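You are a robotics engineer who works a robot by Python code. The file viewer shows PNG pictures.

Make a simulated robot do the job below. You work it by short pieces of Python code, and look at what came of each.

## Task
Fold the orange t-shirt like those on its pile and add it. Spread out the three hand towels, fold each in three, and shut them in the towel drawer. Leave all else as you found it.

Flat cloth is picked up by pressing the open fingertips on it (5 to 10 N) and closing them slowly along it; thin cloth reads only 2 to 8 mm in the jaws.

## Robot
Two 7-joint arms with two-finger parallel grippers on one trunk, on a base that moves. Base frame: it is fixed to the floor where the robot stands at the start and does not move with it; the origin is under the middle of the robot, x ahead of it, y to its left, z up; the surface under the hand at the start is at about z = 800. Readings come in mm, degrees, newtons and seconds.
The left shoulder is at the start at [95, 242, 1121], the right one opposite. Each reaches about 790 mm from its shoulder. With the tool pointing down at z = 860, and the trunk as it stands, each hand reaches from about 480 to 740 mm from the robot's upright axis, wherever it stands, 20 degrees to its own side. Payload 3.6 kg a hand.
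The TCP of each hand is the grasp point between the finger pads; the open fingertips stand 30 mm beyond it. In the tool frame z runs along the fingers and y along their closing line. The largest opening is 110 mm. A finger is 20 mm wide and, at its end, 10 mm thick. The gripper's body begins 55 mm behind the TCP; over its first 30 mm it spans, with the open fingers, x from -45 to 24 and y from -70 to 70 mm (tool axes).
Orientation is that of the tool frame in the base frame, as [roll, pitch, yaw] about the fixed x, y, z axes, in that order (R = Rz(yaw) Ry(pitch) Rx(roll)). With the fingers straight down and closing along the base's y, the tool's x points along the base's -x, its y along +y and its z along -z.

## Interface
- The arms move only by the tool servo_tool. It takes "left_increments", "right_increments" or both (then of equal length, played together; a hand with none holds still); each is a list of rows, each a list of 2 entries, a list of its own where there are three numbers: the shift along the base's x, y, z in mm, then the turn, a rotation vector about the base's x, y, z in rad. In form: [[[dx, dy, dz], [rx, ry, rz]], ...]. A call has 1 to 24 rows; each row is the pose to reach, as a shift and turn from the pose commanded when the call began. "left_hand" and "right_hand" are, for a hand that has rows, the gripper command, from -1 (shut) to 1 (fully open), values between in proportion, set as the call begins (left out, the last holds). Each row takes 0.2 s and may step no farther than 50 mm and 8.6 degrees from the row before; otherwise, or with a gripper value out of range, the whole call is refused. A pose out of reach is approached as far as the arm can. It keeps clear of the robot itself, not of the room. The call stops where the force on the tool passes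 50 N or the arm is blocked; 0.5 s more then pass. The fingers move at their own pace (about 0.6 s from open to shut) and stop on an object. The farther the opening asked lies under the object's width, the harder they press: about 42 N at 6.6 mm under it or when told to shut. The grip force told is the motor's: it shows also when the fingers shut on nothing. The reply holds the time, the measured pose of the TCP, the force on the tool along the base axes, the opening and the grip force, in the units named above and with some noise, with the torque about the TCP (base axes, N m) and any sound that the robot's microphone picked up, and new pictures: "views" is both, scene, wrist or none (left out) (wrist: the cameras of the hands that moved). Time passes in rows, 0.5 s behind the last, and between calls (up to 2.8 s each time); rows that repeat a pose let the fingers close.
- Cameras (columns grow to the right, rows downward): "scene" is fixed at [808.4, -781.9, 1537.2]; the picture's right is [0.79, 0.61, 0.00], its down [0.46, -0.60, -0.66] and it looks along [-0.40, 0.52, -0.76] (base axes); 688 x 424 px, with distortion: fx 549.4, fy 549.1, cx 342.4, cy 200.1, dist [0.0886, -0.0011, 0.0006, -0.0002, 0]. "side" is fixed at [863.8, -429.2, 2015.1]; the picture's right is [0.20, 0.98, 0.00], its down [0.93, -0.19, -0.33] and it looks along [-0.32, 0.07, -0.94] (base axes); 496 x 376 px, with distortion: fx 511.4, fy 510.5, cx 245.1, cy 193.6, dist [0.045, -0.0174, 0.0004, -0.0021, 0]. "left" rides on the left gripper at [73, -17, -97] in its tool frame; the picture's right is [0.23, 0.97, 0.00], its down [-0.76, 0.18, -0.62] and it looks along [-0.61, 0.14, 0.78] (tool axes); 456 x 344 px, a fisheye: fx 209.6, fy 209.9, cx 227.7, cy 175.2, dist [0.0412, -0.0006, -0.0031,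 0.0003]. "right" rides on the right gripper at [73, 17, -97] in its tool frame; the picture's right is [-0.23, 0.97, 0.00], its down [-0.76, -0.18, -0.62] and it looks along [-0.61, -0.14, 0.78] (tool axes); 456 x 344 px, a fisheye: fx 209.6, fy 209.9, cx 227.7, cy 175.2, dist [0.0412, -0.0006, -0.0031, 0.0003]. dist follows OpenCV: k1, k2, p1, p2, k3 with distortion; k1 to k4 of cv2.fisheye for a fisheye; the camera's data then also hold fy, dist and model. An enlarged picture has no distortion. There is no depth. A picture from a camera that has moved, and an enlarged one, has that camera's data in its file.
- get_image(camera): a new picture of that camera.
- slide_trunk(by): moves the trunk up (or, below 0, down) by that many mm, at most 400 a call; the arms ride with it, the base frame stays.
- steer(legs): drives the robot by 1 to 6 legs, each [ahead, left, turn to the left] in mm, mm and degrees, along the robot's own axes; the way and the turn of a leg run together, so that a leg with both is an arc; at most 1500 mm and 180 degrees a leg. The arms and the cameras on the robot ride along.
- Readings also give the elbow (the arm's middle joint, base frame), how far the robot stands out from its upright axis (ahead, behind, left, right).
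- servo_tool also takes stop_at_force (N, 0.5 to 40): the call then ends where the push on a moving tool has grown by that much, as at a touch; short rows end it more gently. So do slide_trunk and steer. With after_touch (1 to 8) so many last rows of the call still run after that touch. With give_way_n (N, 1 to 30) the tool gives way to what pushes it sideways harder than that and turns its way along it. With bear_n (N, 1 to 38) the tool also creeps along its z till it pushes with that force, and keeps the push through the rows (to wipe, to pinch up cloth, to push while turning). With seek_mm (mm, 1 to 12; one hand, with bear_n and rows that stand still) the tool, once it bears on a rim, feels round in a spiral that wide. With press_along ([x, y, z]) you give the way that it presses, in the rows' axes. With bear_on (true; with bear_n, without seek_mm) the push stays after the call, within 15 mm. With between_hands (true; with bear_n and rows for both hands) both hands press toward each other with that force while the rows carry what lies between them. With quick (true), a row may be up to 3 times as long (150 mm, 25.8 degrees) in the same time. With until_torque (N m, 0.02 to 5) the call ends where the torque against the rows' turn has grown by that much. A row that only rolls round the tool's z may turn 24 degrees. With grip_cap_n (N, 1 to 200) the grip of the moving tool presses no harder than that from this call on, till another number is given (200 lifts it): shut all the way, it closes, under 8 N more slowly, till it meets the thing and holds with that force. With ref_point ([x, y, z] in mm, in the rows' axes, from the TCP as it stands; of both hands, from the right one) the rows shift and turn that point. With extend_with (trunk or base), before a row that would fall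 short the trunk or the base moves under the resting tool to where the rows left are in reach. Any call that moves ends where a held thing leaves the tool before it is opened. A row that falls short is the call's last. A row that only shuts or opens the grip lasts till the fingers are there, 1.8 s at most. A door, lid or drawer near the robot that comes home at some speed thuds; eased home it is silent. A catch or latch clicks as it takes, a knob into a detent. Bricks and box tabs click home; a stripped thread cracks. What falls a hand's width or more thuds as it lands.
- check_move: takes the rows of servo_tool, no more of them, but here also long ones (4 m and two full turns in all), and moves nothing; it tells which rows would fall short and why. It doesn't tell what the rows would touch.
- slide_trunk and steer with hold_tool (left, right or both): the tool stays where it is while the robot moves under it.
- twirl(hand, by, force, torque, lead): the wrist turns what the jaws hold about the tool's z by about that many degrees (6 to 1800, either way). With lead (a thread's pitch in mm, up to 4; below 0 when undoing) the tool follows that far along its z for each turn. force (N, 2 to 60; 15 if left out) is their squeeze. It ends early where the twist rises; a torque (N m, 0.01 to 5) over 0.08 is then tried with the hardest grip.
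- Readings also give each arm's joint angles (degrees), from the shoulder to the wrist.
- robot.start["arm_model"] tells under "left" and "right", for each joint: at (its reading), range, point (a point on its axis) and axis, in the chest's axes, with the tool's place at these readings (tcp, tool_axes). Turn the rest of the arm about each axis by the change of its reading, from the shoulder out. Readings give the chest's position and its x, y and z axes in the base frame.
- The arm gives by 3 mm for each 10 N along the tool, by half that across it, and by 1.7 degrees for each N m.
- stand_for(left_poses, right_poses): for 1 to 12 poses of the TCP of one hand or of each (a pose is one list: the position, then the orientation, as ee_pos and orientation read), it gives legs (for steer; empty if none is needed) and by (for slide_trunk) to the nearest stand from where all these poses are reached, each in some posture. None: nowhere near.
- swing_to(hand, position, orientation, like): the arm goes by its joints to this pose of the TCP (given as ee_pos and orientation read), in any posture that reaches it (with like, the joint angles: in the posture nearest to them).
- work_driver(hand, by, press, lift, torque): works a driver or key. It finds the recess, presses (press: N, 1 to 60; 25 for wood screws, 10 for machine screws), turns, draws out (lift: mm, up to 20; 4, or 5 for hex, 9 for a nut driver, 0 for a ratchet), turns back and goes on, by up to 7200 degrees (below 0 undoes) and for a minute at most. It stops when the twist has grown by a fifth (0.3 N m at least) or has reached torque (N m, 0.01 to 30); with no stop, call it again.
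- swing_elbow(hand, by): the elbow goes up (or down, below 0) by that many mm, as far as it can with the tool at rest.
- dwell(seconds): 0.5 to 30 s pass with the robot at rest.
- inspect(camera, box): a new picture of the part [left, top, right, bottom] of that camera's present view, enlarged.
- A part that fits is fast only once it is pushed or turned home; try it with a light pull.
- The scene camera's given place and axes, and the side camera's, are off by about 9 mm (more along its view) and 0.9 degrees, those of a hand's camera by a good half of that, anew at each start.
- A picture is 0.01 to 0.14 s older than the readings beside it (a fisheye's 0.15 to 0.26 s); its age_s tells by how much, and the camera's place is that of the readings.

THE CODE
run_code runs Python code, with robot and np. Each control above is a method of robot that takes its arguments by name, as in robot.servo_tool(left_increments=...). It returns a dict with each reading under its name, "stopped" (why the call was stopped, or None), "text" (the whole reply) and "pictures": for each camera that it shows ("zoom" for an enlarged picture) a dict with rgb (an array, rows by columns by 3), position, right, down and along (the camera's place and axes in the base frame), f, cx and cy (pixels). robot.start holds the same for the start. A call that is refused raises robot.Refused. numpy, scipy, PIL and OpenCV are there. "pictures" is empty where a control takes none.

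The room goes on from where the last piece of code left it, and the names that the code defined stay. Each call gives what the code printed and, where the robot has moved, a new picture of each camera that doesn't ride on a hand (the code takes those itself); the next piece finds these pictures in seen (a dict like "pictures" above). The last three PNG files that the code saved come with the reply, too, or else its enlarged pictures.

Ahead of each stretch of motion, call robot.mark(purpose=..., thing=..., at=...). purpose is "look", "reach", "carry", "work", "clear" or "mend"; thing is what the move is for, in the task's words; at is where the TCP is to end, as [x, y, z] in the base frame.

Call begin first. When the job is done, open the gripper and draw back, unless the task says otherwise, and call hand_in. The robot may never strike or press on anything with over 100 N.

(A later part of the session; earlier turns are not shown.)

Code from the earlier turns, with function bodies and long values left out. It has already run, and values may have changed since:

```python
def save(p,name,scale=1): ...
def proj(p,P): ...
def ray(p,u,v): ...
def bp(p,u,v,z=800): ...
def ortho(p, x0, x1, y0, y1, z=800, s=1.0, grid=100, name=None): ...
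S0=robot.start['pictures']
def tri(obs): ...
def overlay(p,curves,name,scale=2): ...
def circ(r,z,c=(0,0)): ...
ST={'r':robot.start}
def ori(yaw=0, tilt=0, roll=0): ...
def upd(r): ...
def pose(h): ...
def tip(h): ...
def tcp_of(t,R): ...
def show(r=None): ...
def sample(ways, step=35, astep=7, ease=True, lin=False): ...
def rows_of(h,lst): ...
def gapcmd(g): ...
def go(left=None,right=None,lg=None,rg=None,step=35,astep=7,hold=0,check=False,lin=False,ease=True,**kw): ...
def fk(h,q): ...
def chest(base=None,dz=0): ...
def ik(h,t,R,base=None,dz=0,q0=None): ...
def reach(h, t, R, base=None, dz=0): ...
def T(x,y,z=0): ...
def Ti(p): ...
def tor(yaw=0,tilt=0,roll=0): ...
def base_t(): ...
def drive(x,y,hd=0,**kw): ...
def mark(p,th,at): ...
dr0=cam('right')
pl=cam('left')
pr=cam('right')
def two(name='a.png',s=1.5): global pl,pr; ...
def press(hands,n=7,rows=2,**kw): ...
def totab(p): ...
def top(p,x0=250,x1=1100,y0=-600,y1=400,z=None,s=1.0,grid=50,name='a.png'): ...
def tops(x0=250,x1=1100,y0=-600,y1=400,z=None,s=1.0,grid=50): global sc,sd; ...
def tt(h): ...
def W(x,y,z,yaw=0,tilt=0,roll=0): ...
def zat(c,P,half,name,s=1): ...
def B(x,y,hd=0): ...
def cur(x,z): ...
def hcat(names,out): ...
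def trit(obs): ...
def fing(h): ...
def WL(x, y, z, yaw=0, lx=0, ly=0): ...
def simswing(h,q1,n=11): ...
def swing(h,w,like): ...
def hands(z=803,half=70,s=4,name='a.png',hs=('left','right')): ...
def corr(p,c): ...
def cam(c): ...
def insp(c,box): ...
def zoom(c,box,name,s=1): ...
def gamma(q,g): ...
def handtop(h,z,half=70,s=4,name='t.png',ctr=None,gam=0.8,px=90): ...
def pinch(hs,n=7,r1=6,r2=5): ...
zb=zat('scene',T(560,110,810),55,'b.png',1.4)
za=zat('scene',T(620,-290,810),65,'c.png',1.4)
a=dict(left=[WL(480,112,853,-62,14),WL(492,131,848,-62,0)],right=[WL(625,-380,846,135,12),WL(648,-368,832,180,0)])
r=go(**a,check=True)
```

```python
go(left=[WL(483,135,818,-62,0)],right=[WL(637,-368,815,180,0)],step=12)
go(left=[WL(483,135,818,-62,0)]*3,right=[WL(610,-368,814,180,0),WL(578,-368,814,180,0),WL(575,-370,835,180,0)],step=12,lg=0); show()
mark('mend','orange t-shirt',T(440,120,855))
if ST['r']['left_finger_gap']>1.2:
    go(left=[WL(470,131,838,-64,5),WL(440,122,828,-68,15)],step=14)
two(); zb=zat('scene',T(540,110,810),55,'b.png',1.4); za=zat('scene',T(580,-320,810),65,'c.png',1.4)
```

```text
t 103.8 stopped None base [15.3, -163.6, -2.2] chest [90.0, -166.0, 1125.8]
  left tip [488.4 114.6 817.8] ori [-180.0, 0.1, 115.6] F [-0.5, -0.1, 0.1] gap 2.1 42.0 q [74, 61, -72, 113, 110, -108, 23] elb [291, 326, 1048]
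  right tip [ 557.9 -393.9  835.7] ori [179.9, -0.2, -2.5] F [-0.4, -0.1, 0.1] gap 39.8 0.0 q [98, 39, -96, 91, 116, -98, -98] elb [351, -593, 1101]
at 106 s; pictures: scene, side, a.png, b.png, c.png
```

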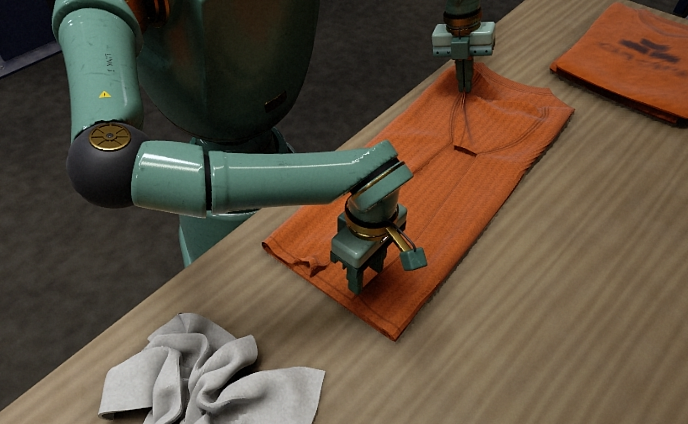

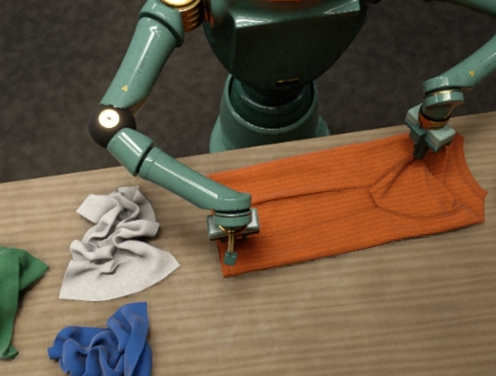

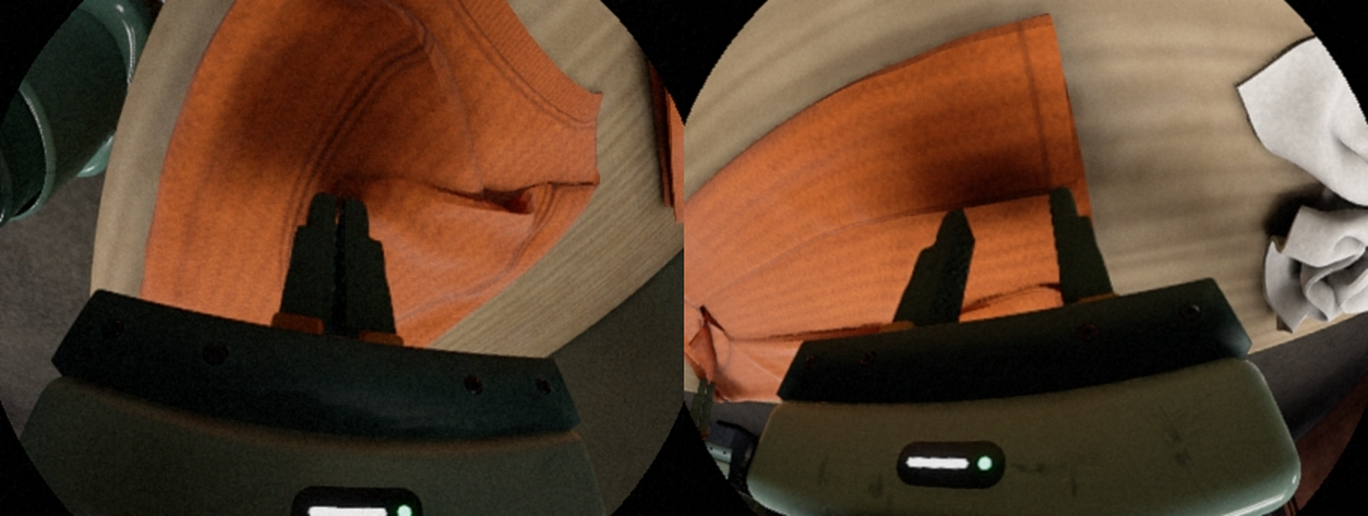

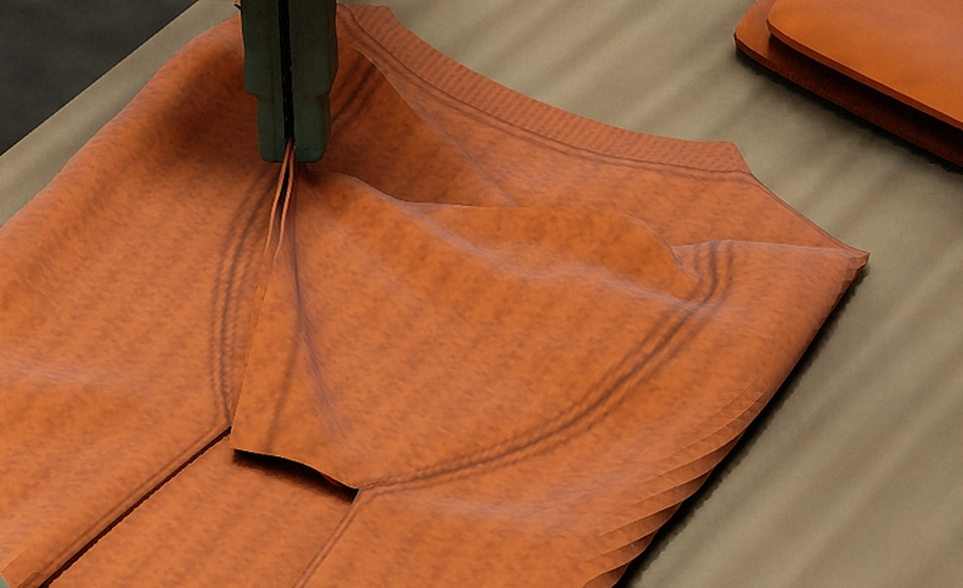

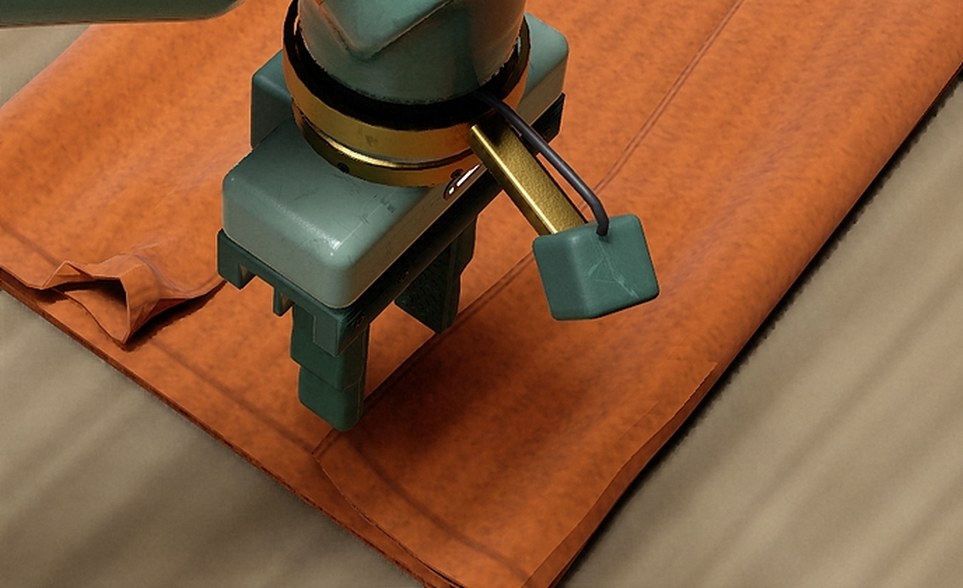

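```python
go(left=[WL(433,128,823,-68,20)],step=10)
mark('clear','orange t-shirt',T(430,100,890))
go(left=[WL(431,128,824,-68,20),WL(424,110,862,-60,8)],step=12,lg=30); show()
print('leg foot',Ti(bp(corr(S0['right'],'right'),1025/2.5,132/2.5,0)),Ti(bp(corr(dr0,'right'),1078/2.5,138/2.5,0)))
print('leg R',Ti(bp(corr(dr0,'right'),335/2.5,240/2.5,0)),Ti(bp(corr(dr0,'right'),272/2.5,265/2.5,0)))
tops(x0=300,x1=900,y0=-500,y1=720,z=808); two()
```

```text
t 108.8 stopped None base [15.3, -163.6, -2.2] chest [90.0, -166.1, 1125.8]
  left tip [427.9  91.6 862.1] ori [172.9, 3.9, 117.4] F [-0.6, -0.2, 0.0] gap 30.1 0.0 q [75, 68, -70, 136, 108, -110, 41] elb [262, 348, 1068]
  right tip [ 558.4 -393.9  835.7] ori [179.9, -0.1, -2.5] F [-0.1, 0.3, 0.0] gap 39.8 0.1 q [98, 39, -96, 91, 116, -98, -98] elb [352, -592, 1101]
leg foot [386.81428603 665.27259298   0.        ] [390.42075729 670.33302791   0.        ]
leg R [ 3.78599095e+02 -1.03983441e+03 -1.13686838e-13] [ 3.80254200e+02 -1.20871172e+03 -1.13686838e-13]
at 109 s; pictures: scene, side, b.png, c.png, a.png
```

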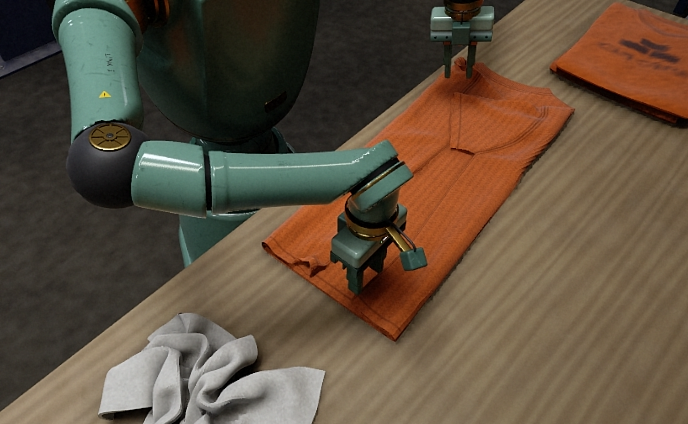

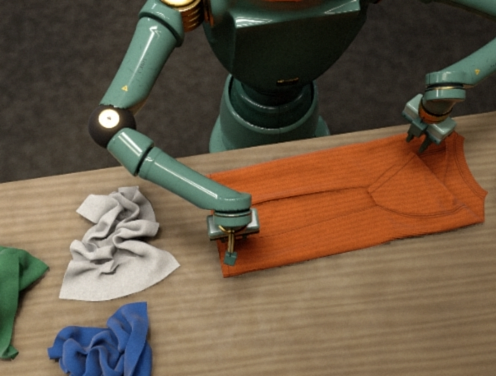

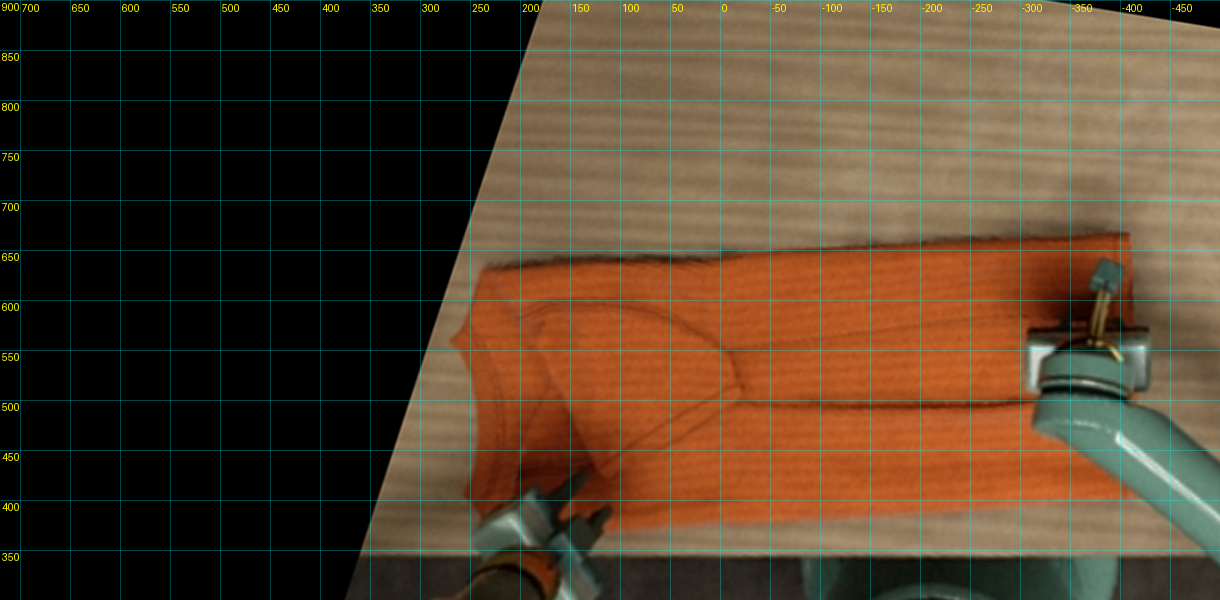

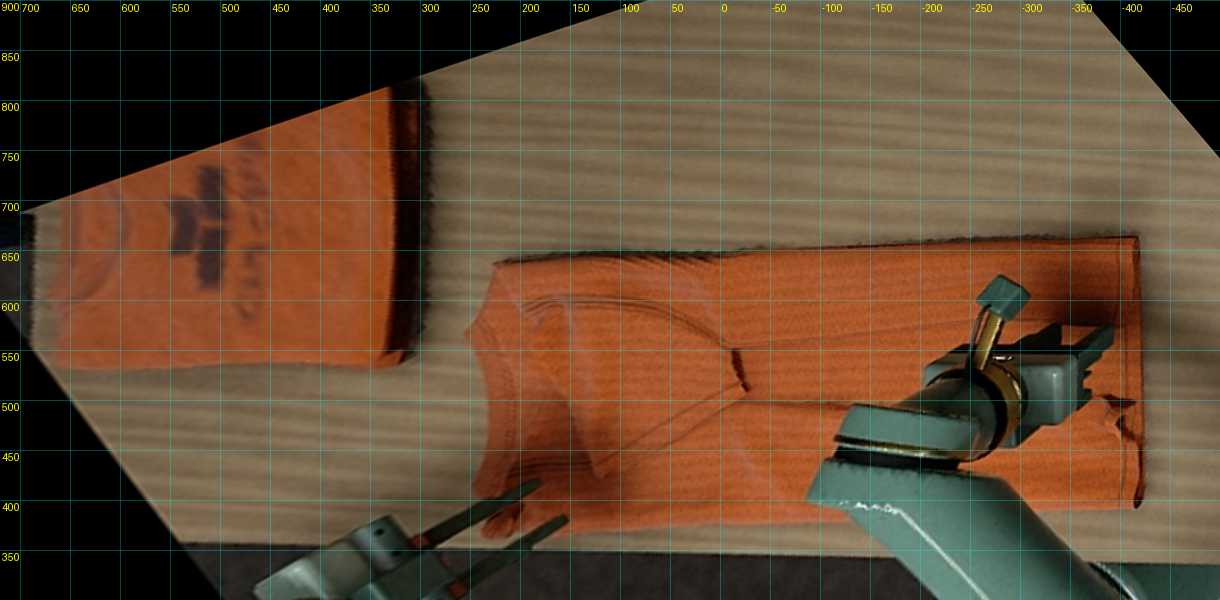

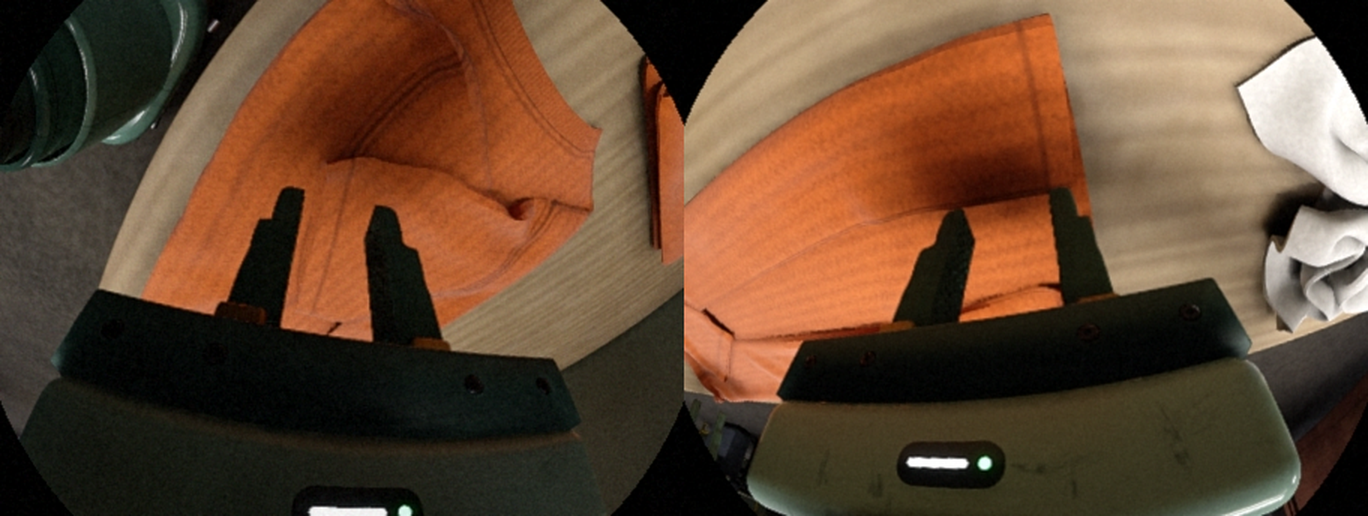

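```python
mark('reach','orange t-shirt',T(421,-385,856))
drive(50,-345,15); show()
a=dict(left=[WL(410,-150,870,-25),WL(422,-350,845,2),WL(423,-386,826,2)],right=[WL(640,-392,834,186),WL(642,-385,830,183),WL(643,-383,826,182)])
r=go(**a,check=True)
if 'every row' in r['text']:
    go(**a,lg=44,rg=44); show(); hands(807)
```

```text
drive -> [  51.2 -351.6   14.6] None
t 110.8 stopped None base [36.1, -353.5, 12.2] chest [108.5, -334.9, 1126.0]
  left tip [3.698e+02 1.000e-01 8.622e+02] ori [172.9, 3.9, 132.1] F [0.2, 0.0, 0.0] gap 30.1 0.1 q [76, 68, -70, 136, 108, -110, 41] elb [144, 205, 1068]
  right tip [ 619.5 -436.1  835.6] ori [179.9, -0.1, 12.3] F [-0.5, -0.1, 0.3] gap 39.8 0.1 q [98, 39, -96, 91, 116, -98, -98] elb [470, -681, 1101]
13 rows: every row is in reach
t 113.9 stopped None base [36.0, -353.3, 12.2] chest [108.4, -335.2, 1126.5]
  left tip [ 406.4 -403.8  826.3] ori [-180.0, -0.2, 179.5] F [0.1, -0.4, 0.0] gap 44.2 0.0 q [90, -11, -94, 92, 113, -108, 125] elb [381, -116, 1058]
  right tip [ 626.3 -410.3  826. ] ori [-179.9, 0.1, -0.2] F [-0.3, -0.3, 0.5] gap 43.7 0.0 q [98, 34, -97, 86, 116, -96, -86] elb [479, -655, 1098]
at 114 s; pictures: scene, side, a.png
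```

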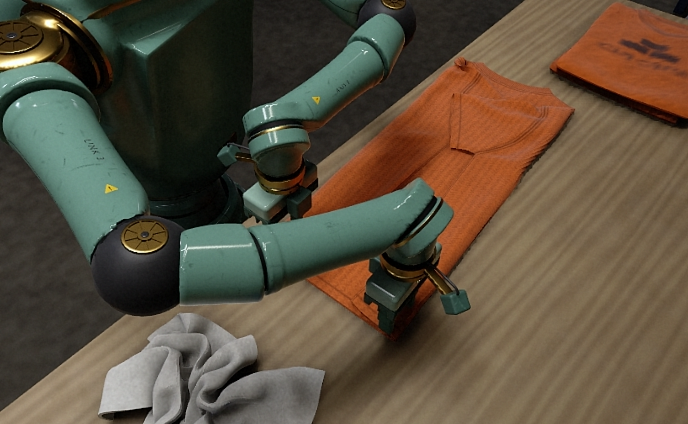

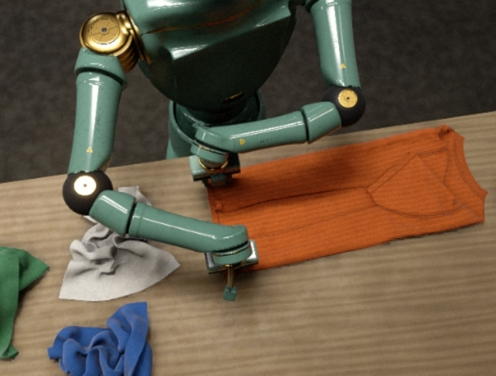

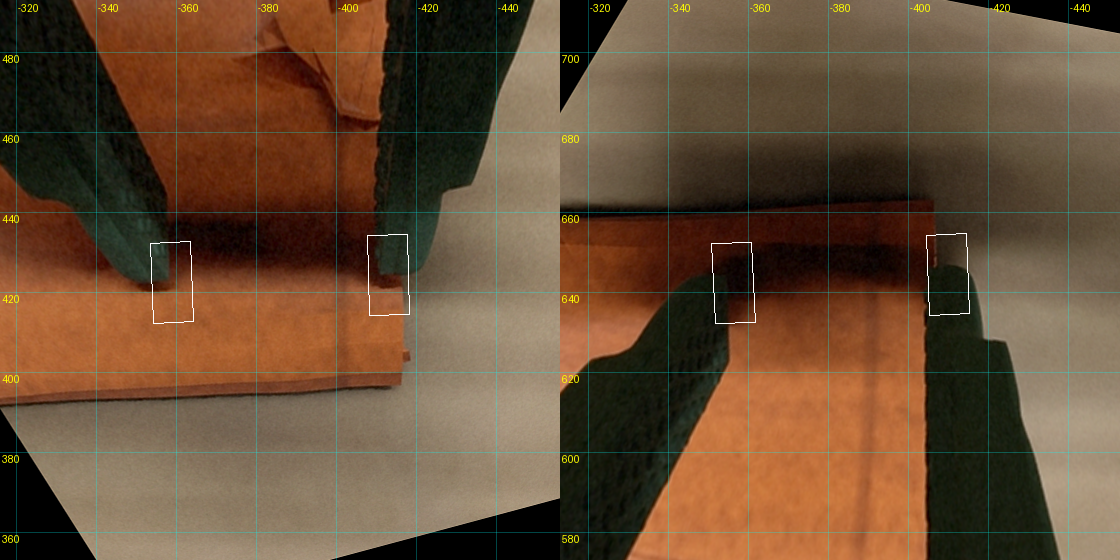

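```python
go(left=[WL(420,-386,810,2)],right=[WL(639,-376,813,182)],step=15)
pinch(['left','right']); show(); two(); tops(x0=300,x1=900,y0=-500,y1=400,z=808)
```

```text
pressed [('left', array([ 419.4, -386.7,  802. ]), [0.2, -0.2, 5.5]), ('right', array([ 638.5, -375.9,  807.3]), [0.3, -0.5, 7.5])]
gap [('left', 7.1, 6.1), ('right', 6.4, 7.6)]
t 122.2 stopped None base [36.0, -353.3, 12.2] chest [107.4, -335.3, 1126.4]
  left tip [ 402.3 -404.3  802.3] ori [-179.8, 0.2, 179.5] F [-0.3, 1.2, 8.6] gap 7.1 6.1 q [87, -10, -96, 92, 108, -106, 124] elb [377, -116, 1042]
  right tip [ 621.4 -402.4  807.2] ori [179.9, -0.6, -0.7] F [0.0, -0.3, 6.1] gap 6.4 7.6 q [96, 32, -98, 86, 113, -94, -85] elb [479, -648, 1087]
at 122 s; pictures: scene, side, a.png, b.png, c.png
```

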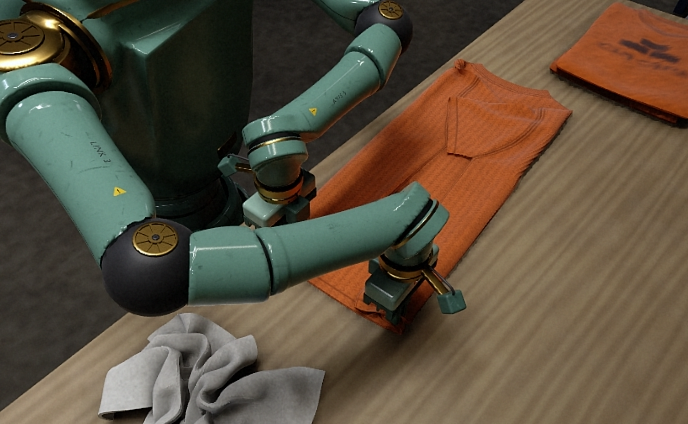

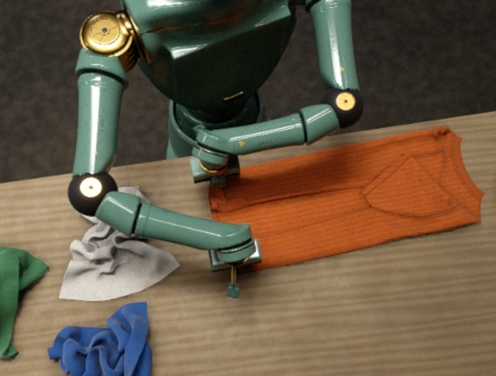

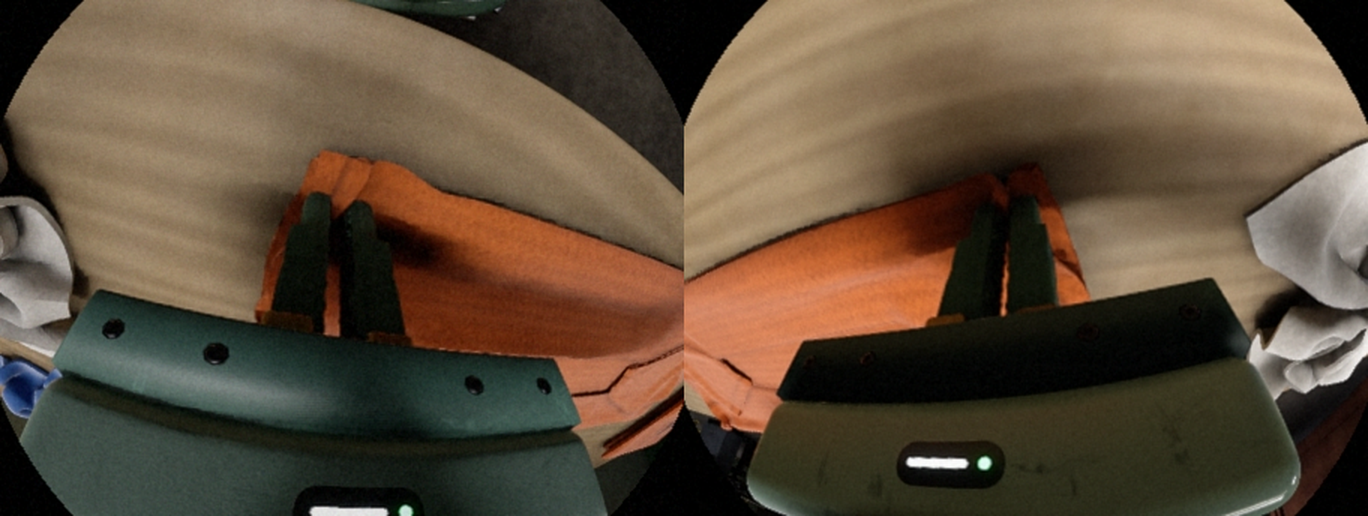

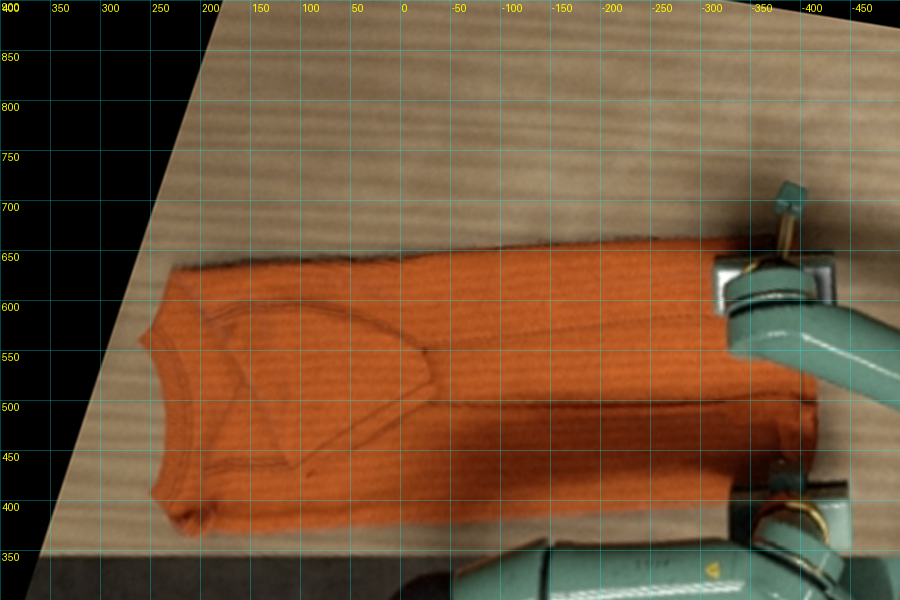

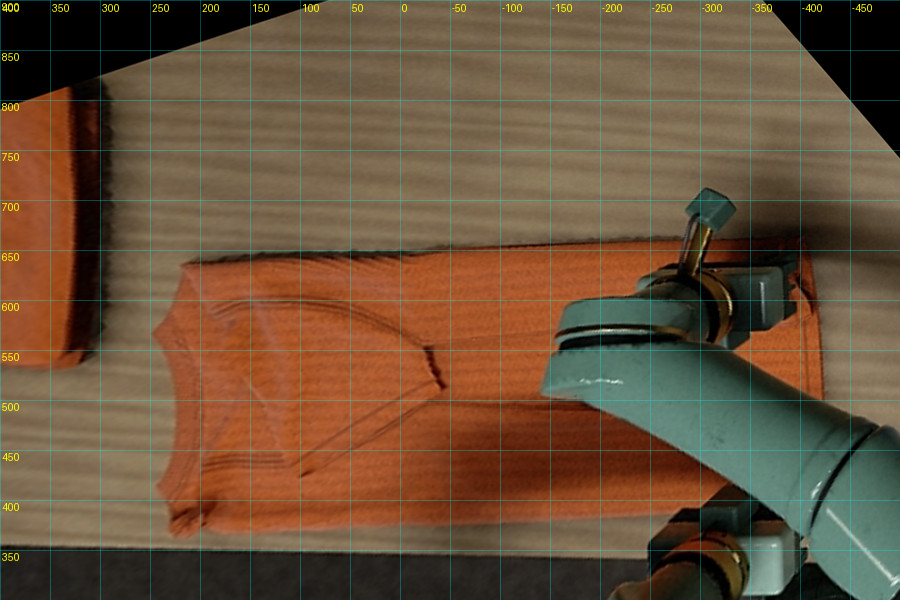

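```python
mark('work','orange t-shirt',T(402,30,1005))
a=dict(left=[WL(420,-384,810,2),WL(419,-355,880,2),WL(416,-296,975,2,0,-10)],right=[WL(639,-374,815,182),WL(638,-345,885,182),WL(635,-286,980,182,0,-10)])
r=go(**a,check=True)
if 'every row' in r['text']:
    go(**a,step=28,lg=0,rg=0,grip_cap_n=200); show(); two()
```

```text
7 rows: every row is in reach
t 124.4 stopped None base [36.0, -353.3, 12.2] chest [109.0, -335.3, 1125.3]
  left tip [ 403.  -313.   971.7] ori [-170.2, -0.5, 179.4] F [0.0, -0.1, -0.2] gap 3.7 41.4 q [104, 12, -79, 113, 132, -109, 124] elb [371, 7, 1138]
  right tip [ 622.7 -313.4  976.4] ori [170.2, 0.8, -0.4] F [-0.7, -0.3, -0.1] gap 5.8 5.6 q [116, 10, -100, 65, 144, -121, -72] elb [482, -528, 1192]
at 125 s; pictures: scene, side, a.png
```

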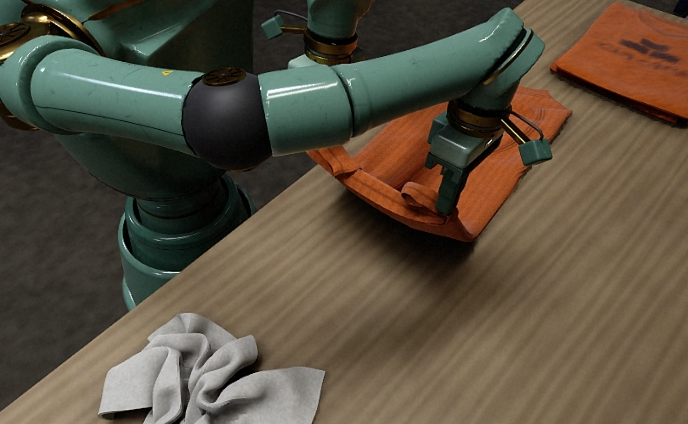

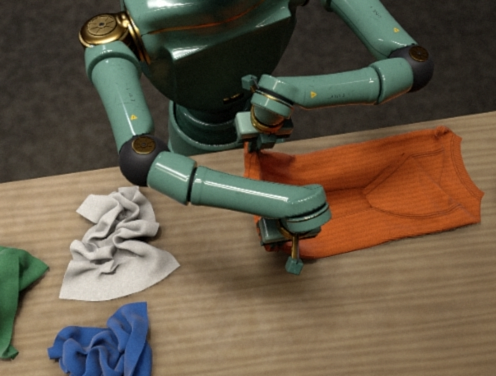

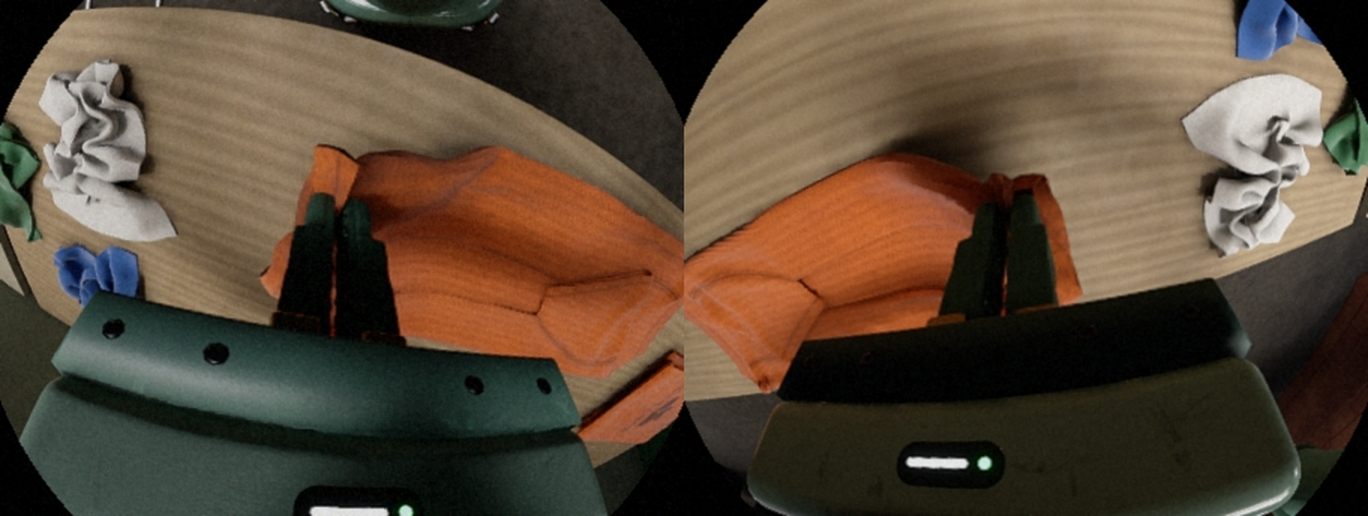

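```python
zat('scene',T(520,-300,950),75,'a.png',1.4)
z1=gamma(insp('left',[150,70,330,250]),0.7); z2=gamma(insp('right',[130,70,310,250]),0.7); save(z1,'b.png',1.5); save(z2,'c.png',1.5)
```

```text
at 125 s; pictures: a.png, b.png, c.png
```

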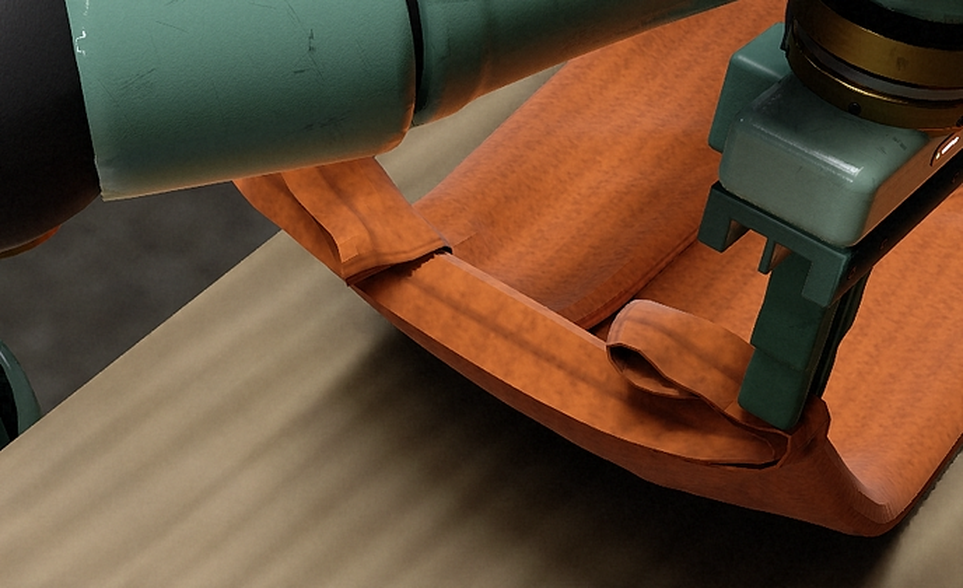

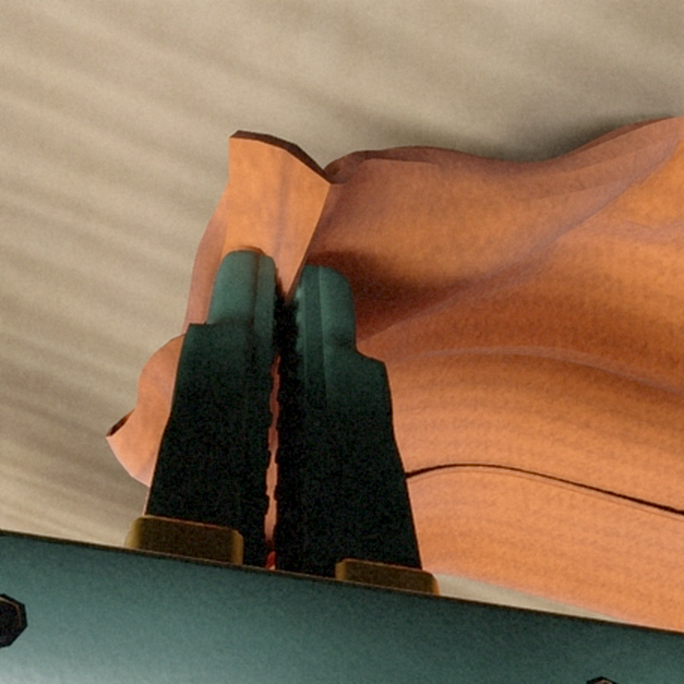

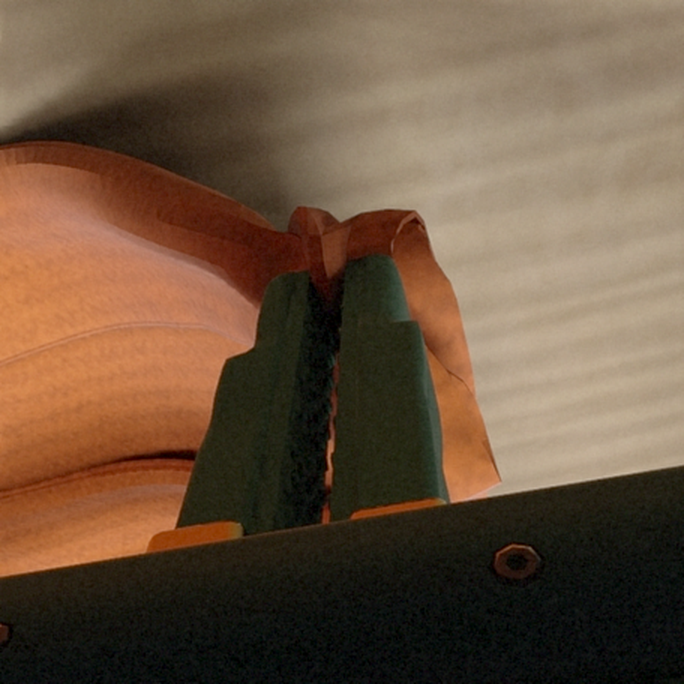

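```python
drive(37,-30,15); show(); two(); tops(x0=300,x1=900,y0=-400,y1=400,z=808)
```

```text
drive -> [ 36.2 -27.7  14.8] None
t 127.0 stopped None base [35.0, -29.2, 12.3] chest [107.5, -10.1, 1125.5]
  left tip [401.9  12.2 971.5] ori [-170.2, -0.4, 179.4] F [-0.1, -0.4, -0.4] gap 3.7 42.2 q [104, 12, -79, 113, 132, -109, 124] elb [370, 332, 1138]
  right tip [621.3  11.7 975.8] ori [170.2, 0.8, -0.4] F [-0.2, -0.6, 0.1] gap 5.8 5.2 q [116, 10, -100, 65, 144, -121, -72] elb [481, -203, 1191]
at 127 s; pictures: scene, side, a.png, b.png, c.png
```

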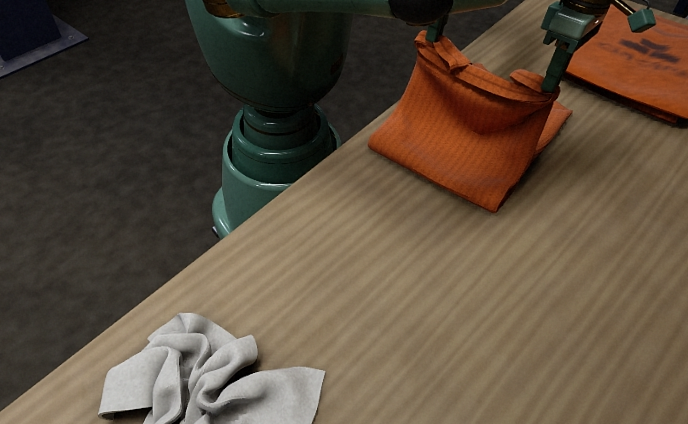

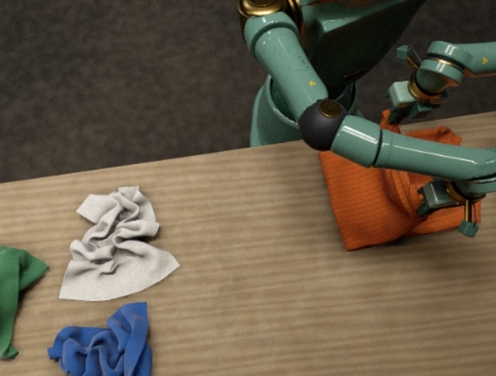

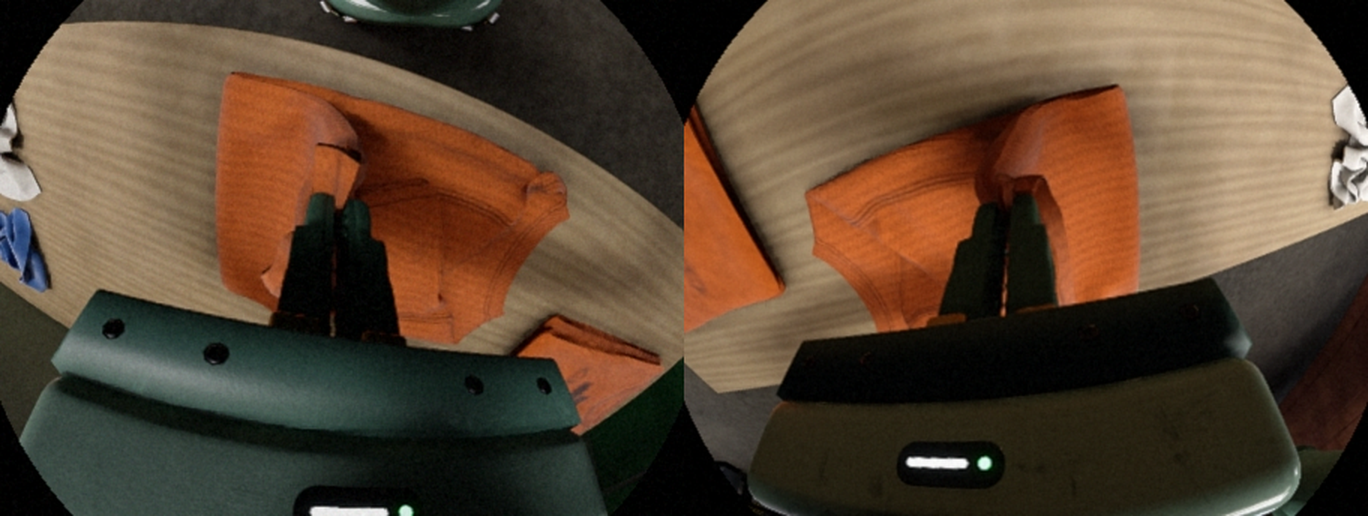

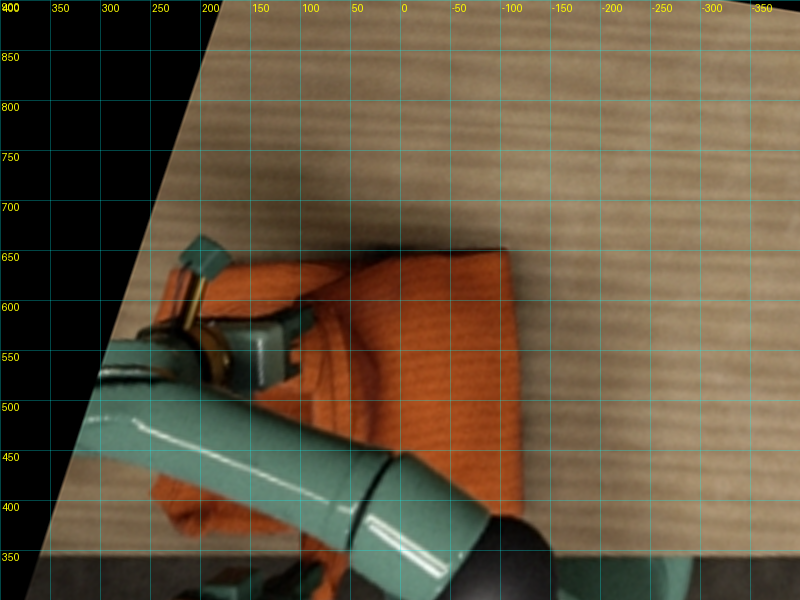

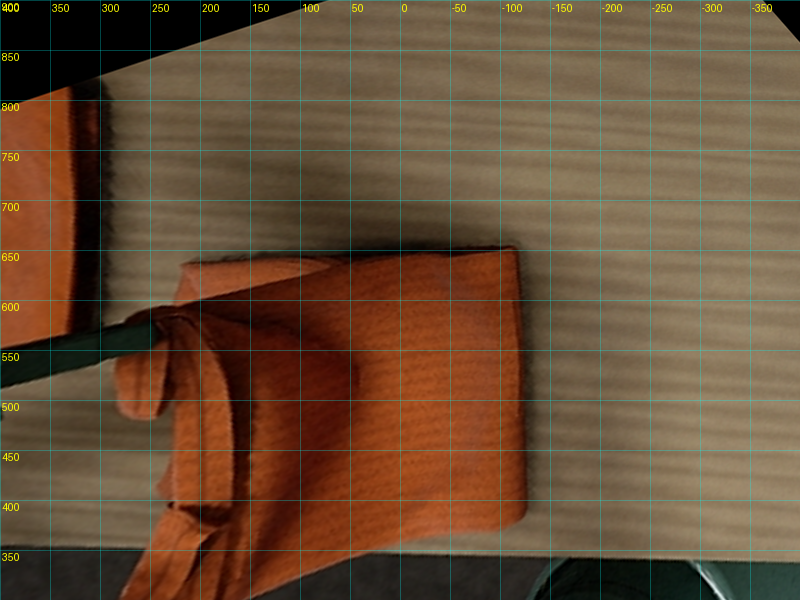

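```python
drive(45,95,15,hold_tool='both')
mark('work','orange t-shirt',T(393,178,865))
a=dict(left=[WL(398,95,935,2,0,-16),WL(394,150,875,2,0,-22),WL(392,176,840,2,0,-25)],right=[WL(617,105,938,182,0,-16),WL(613,160,878,182,0,-22),WL(612,186,843,182,0,-25)])
r=go(**a,check=True)
if 'every row' in r['text']:
    go(**a,step=25)
show(); two(); tops(x0=300,x1=900,y0=-300,y1=400,z=812)
```

```text
drive -> [ 43.5 101.   15.2] None
7 rows: every row is in reach
t 133.7 stopped None base [47.8, 98.9, 12.7] chest [120.7, 113.4, 1125.9]
  left tip [398.8 158.6 839.7] ori [-155.2, -0.6, 179.4] F [-0.3, -1.0, 0.2] gap 3.7 41.9 q [74, 27, -78, 122, 102, -93, 105] elb [315, 523, 993]
  right tip [619.1 160.  843.5] ori [154.9, 0.8, -0.6] F [-0.6, -1.2, 0.1] gap 5.8 4.6 q [101, -7, -108, 47, 135, -124, -71] elb [477, 11, 1106]
at 134 s; pictures: scene, side, a.png, b.png, c.png
```

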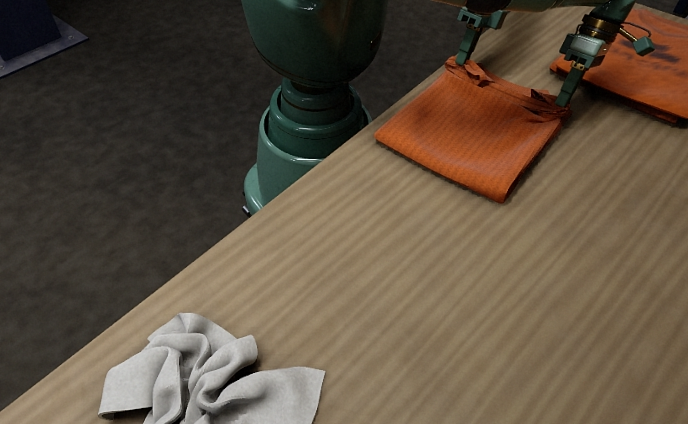

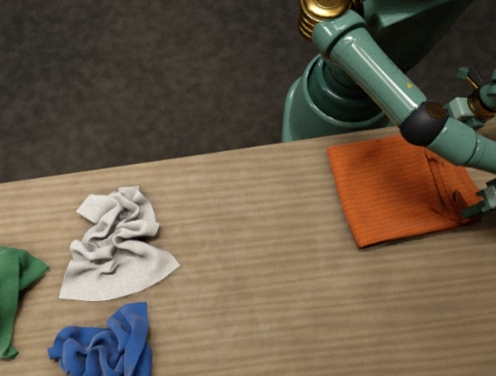

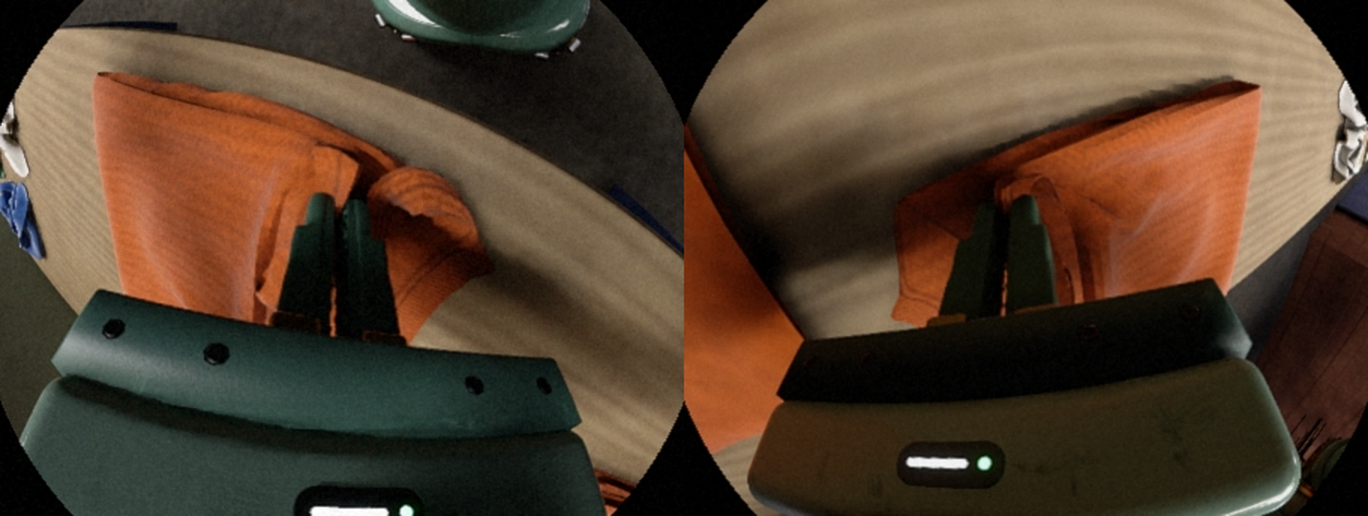

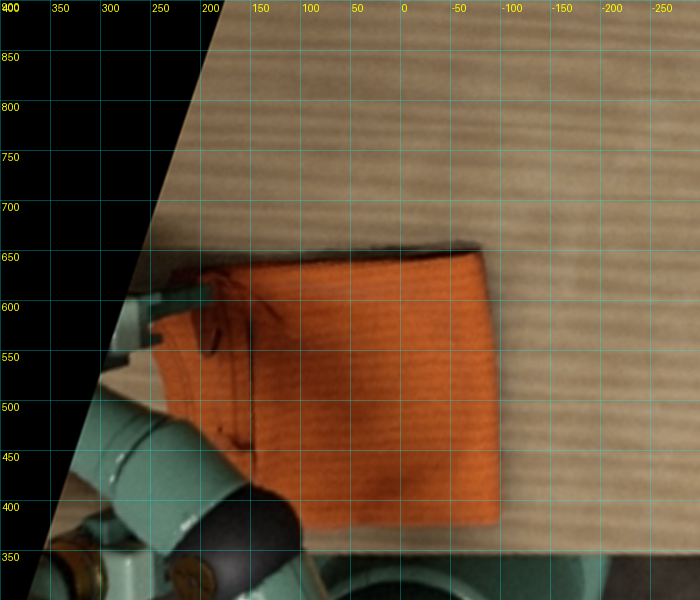

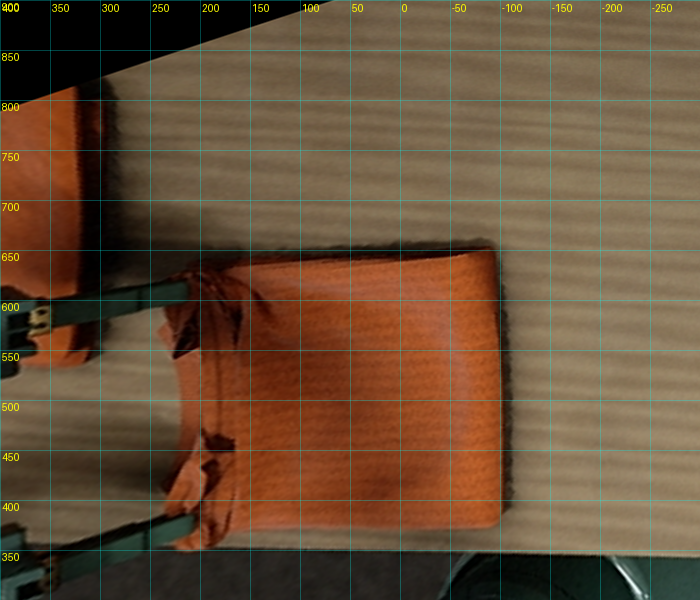

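```python
zb=zat('scene',T(500,170,830),48,'a.png',1.6)
z1=gamma(insp('left',[130,70,340,250]),0.7); z2=gamma(insp('right',[130,70,340,250]),0.7); save(z1,'b.png',1.5); save(z2,'c.png',1.5)
```

```text
at 134 s; pictures: a.png, b.png, c.png
```

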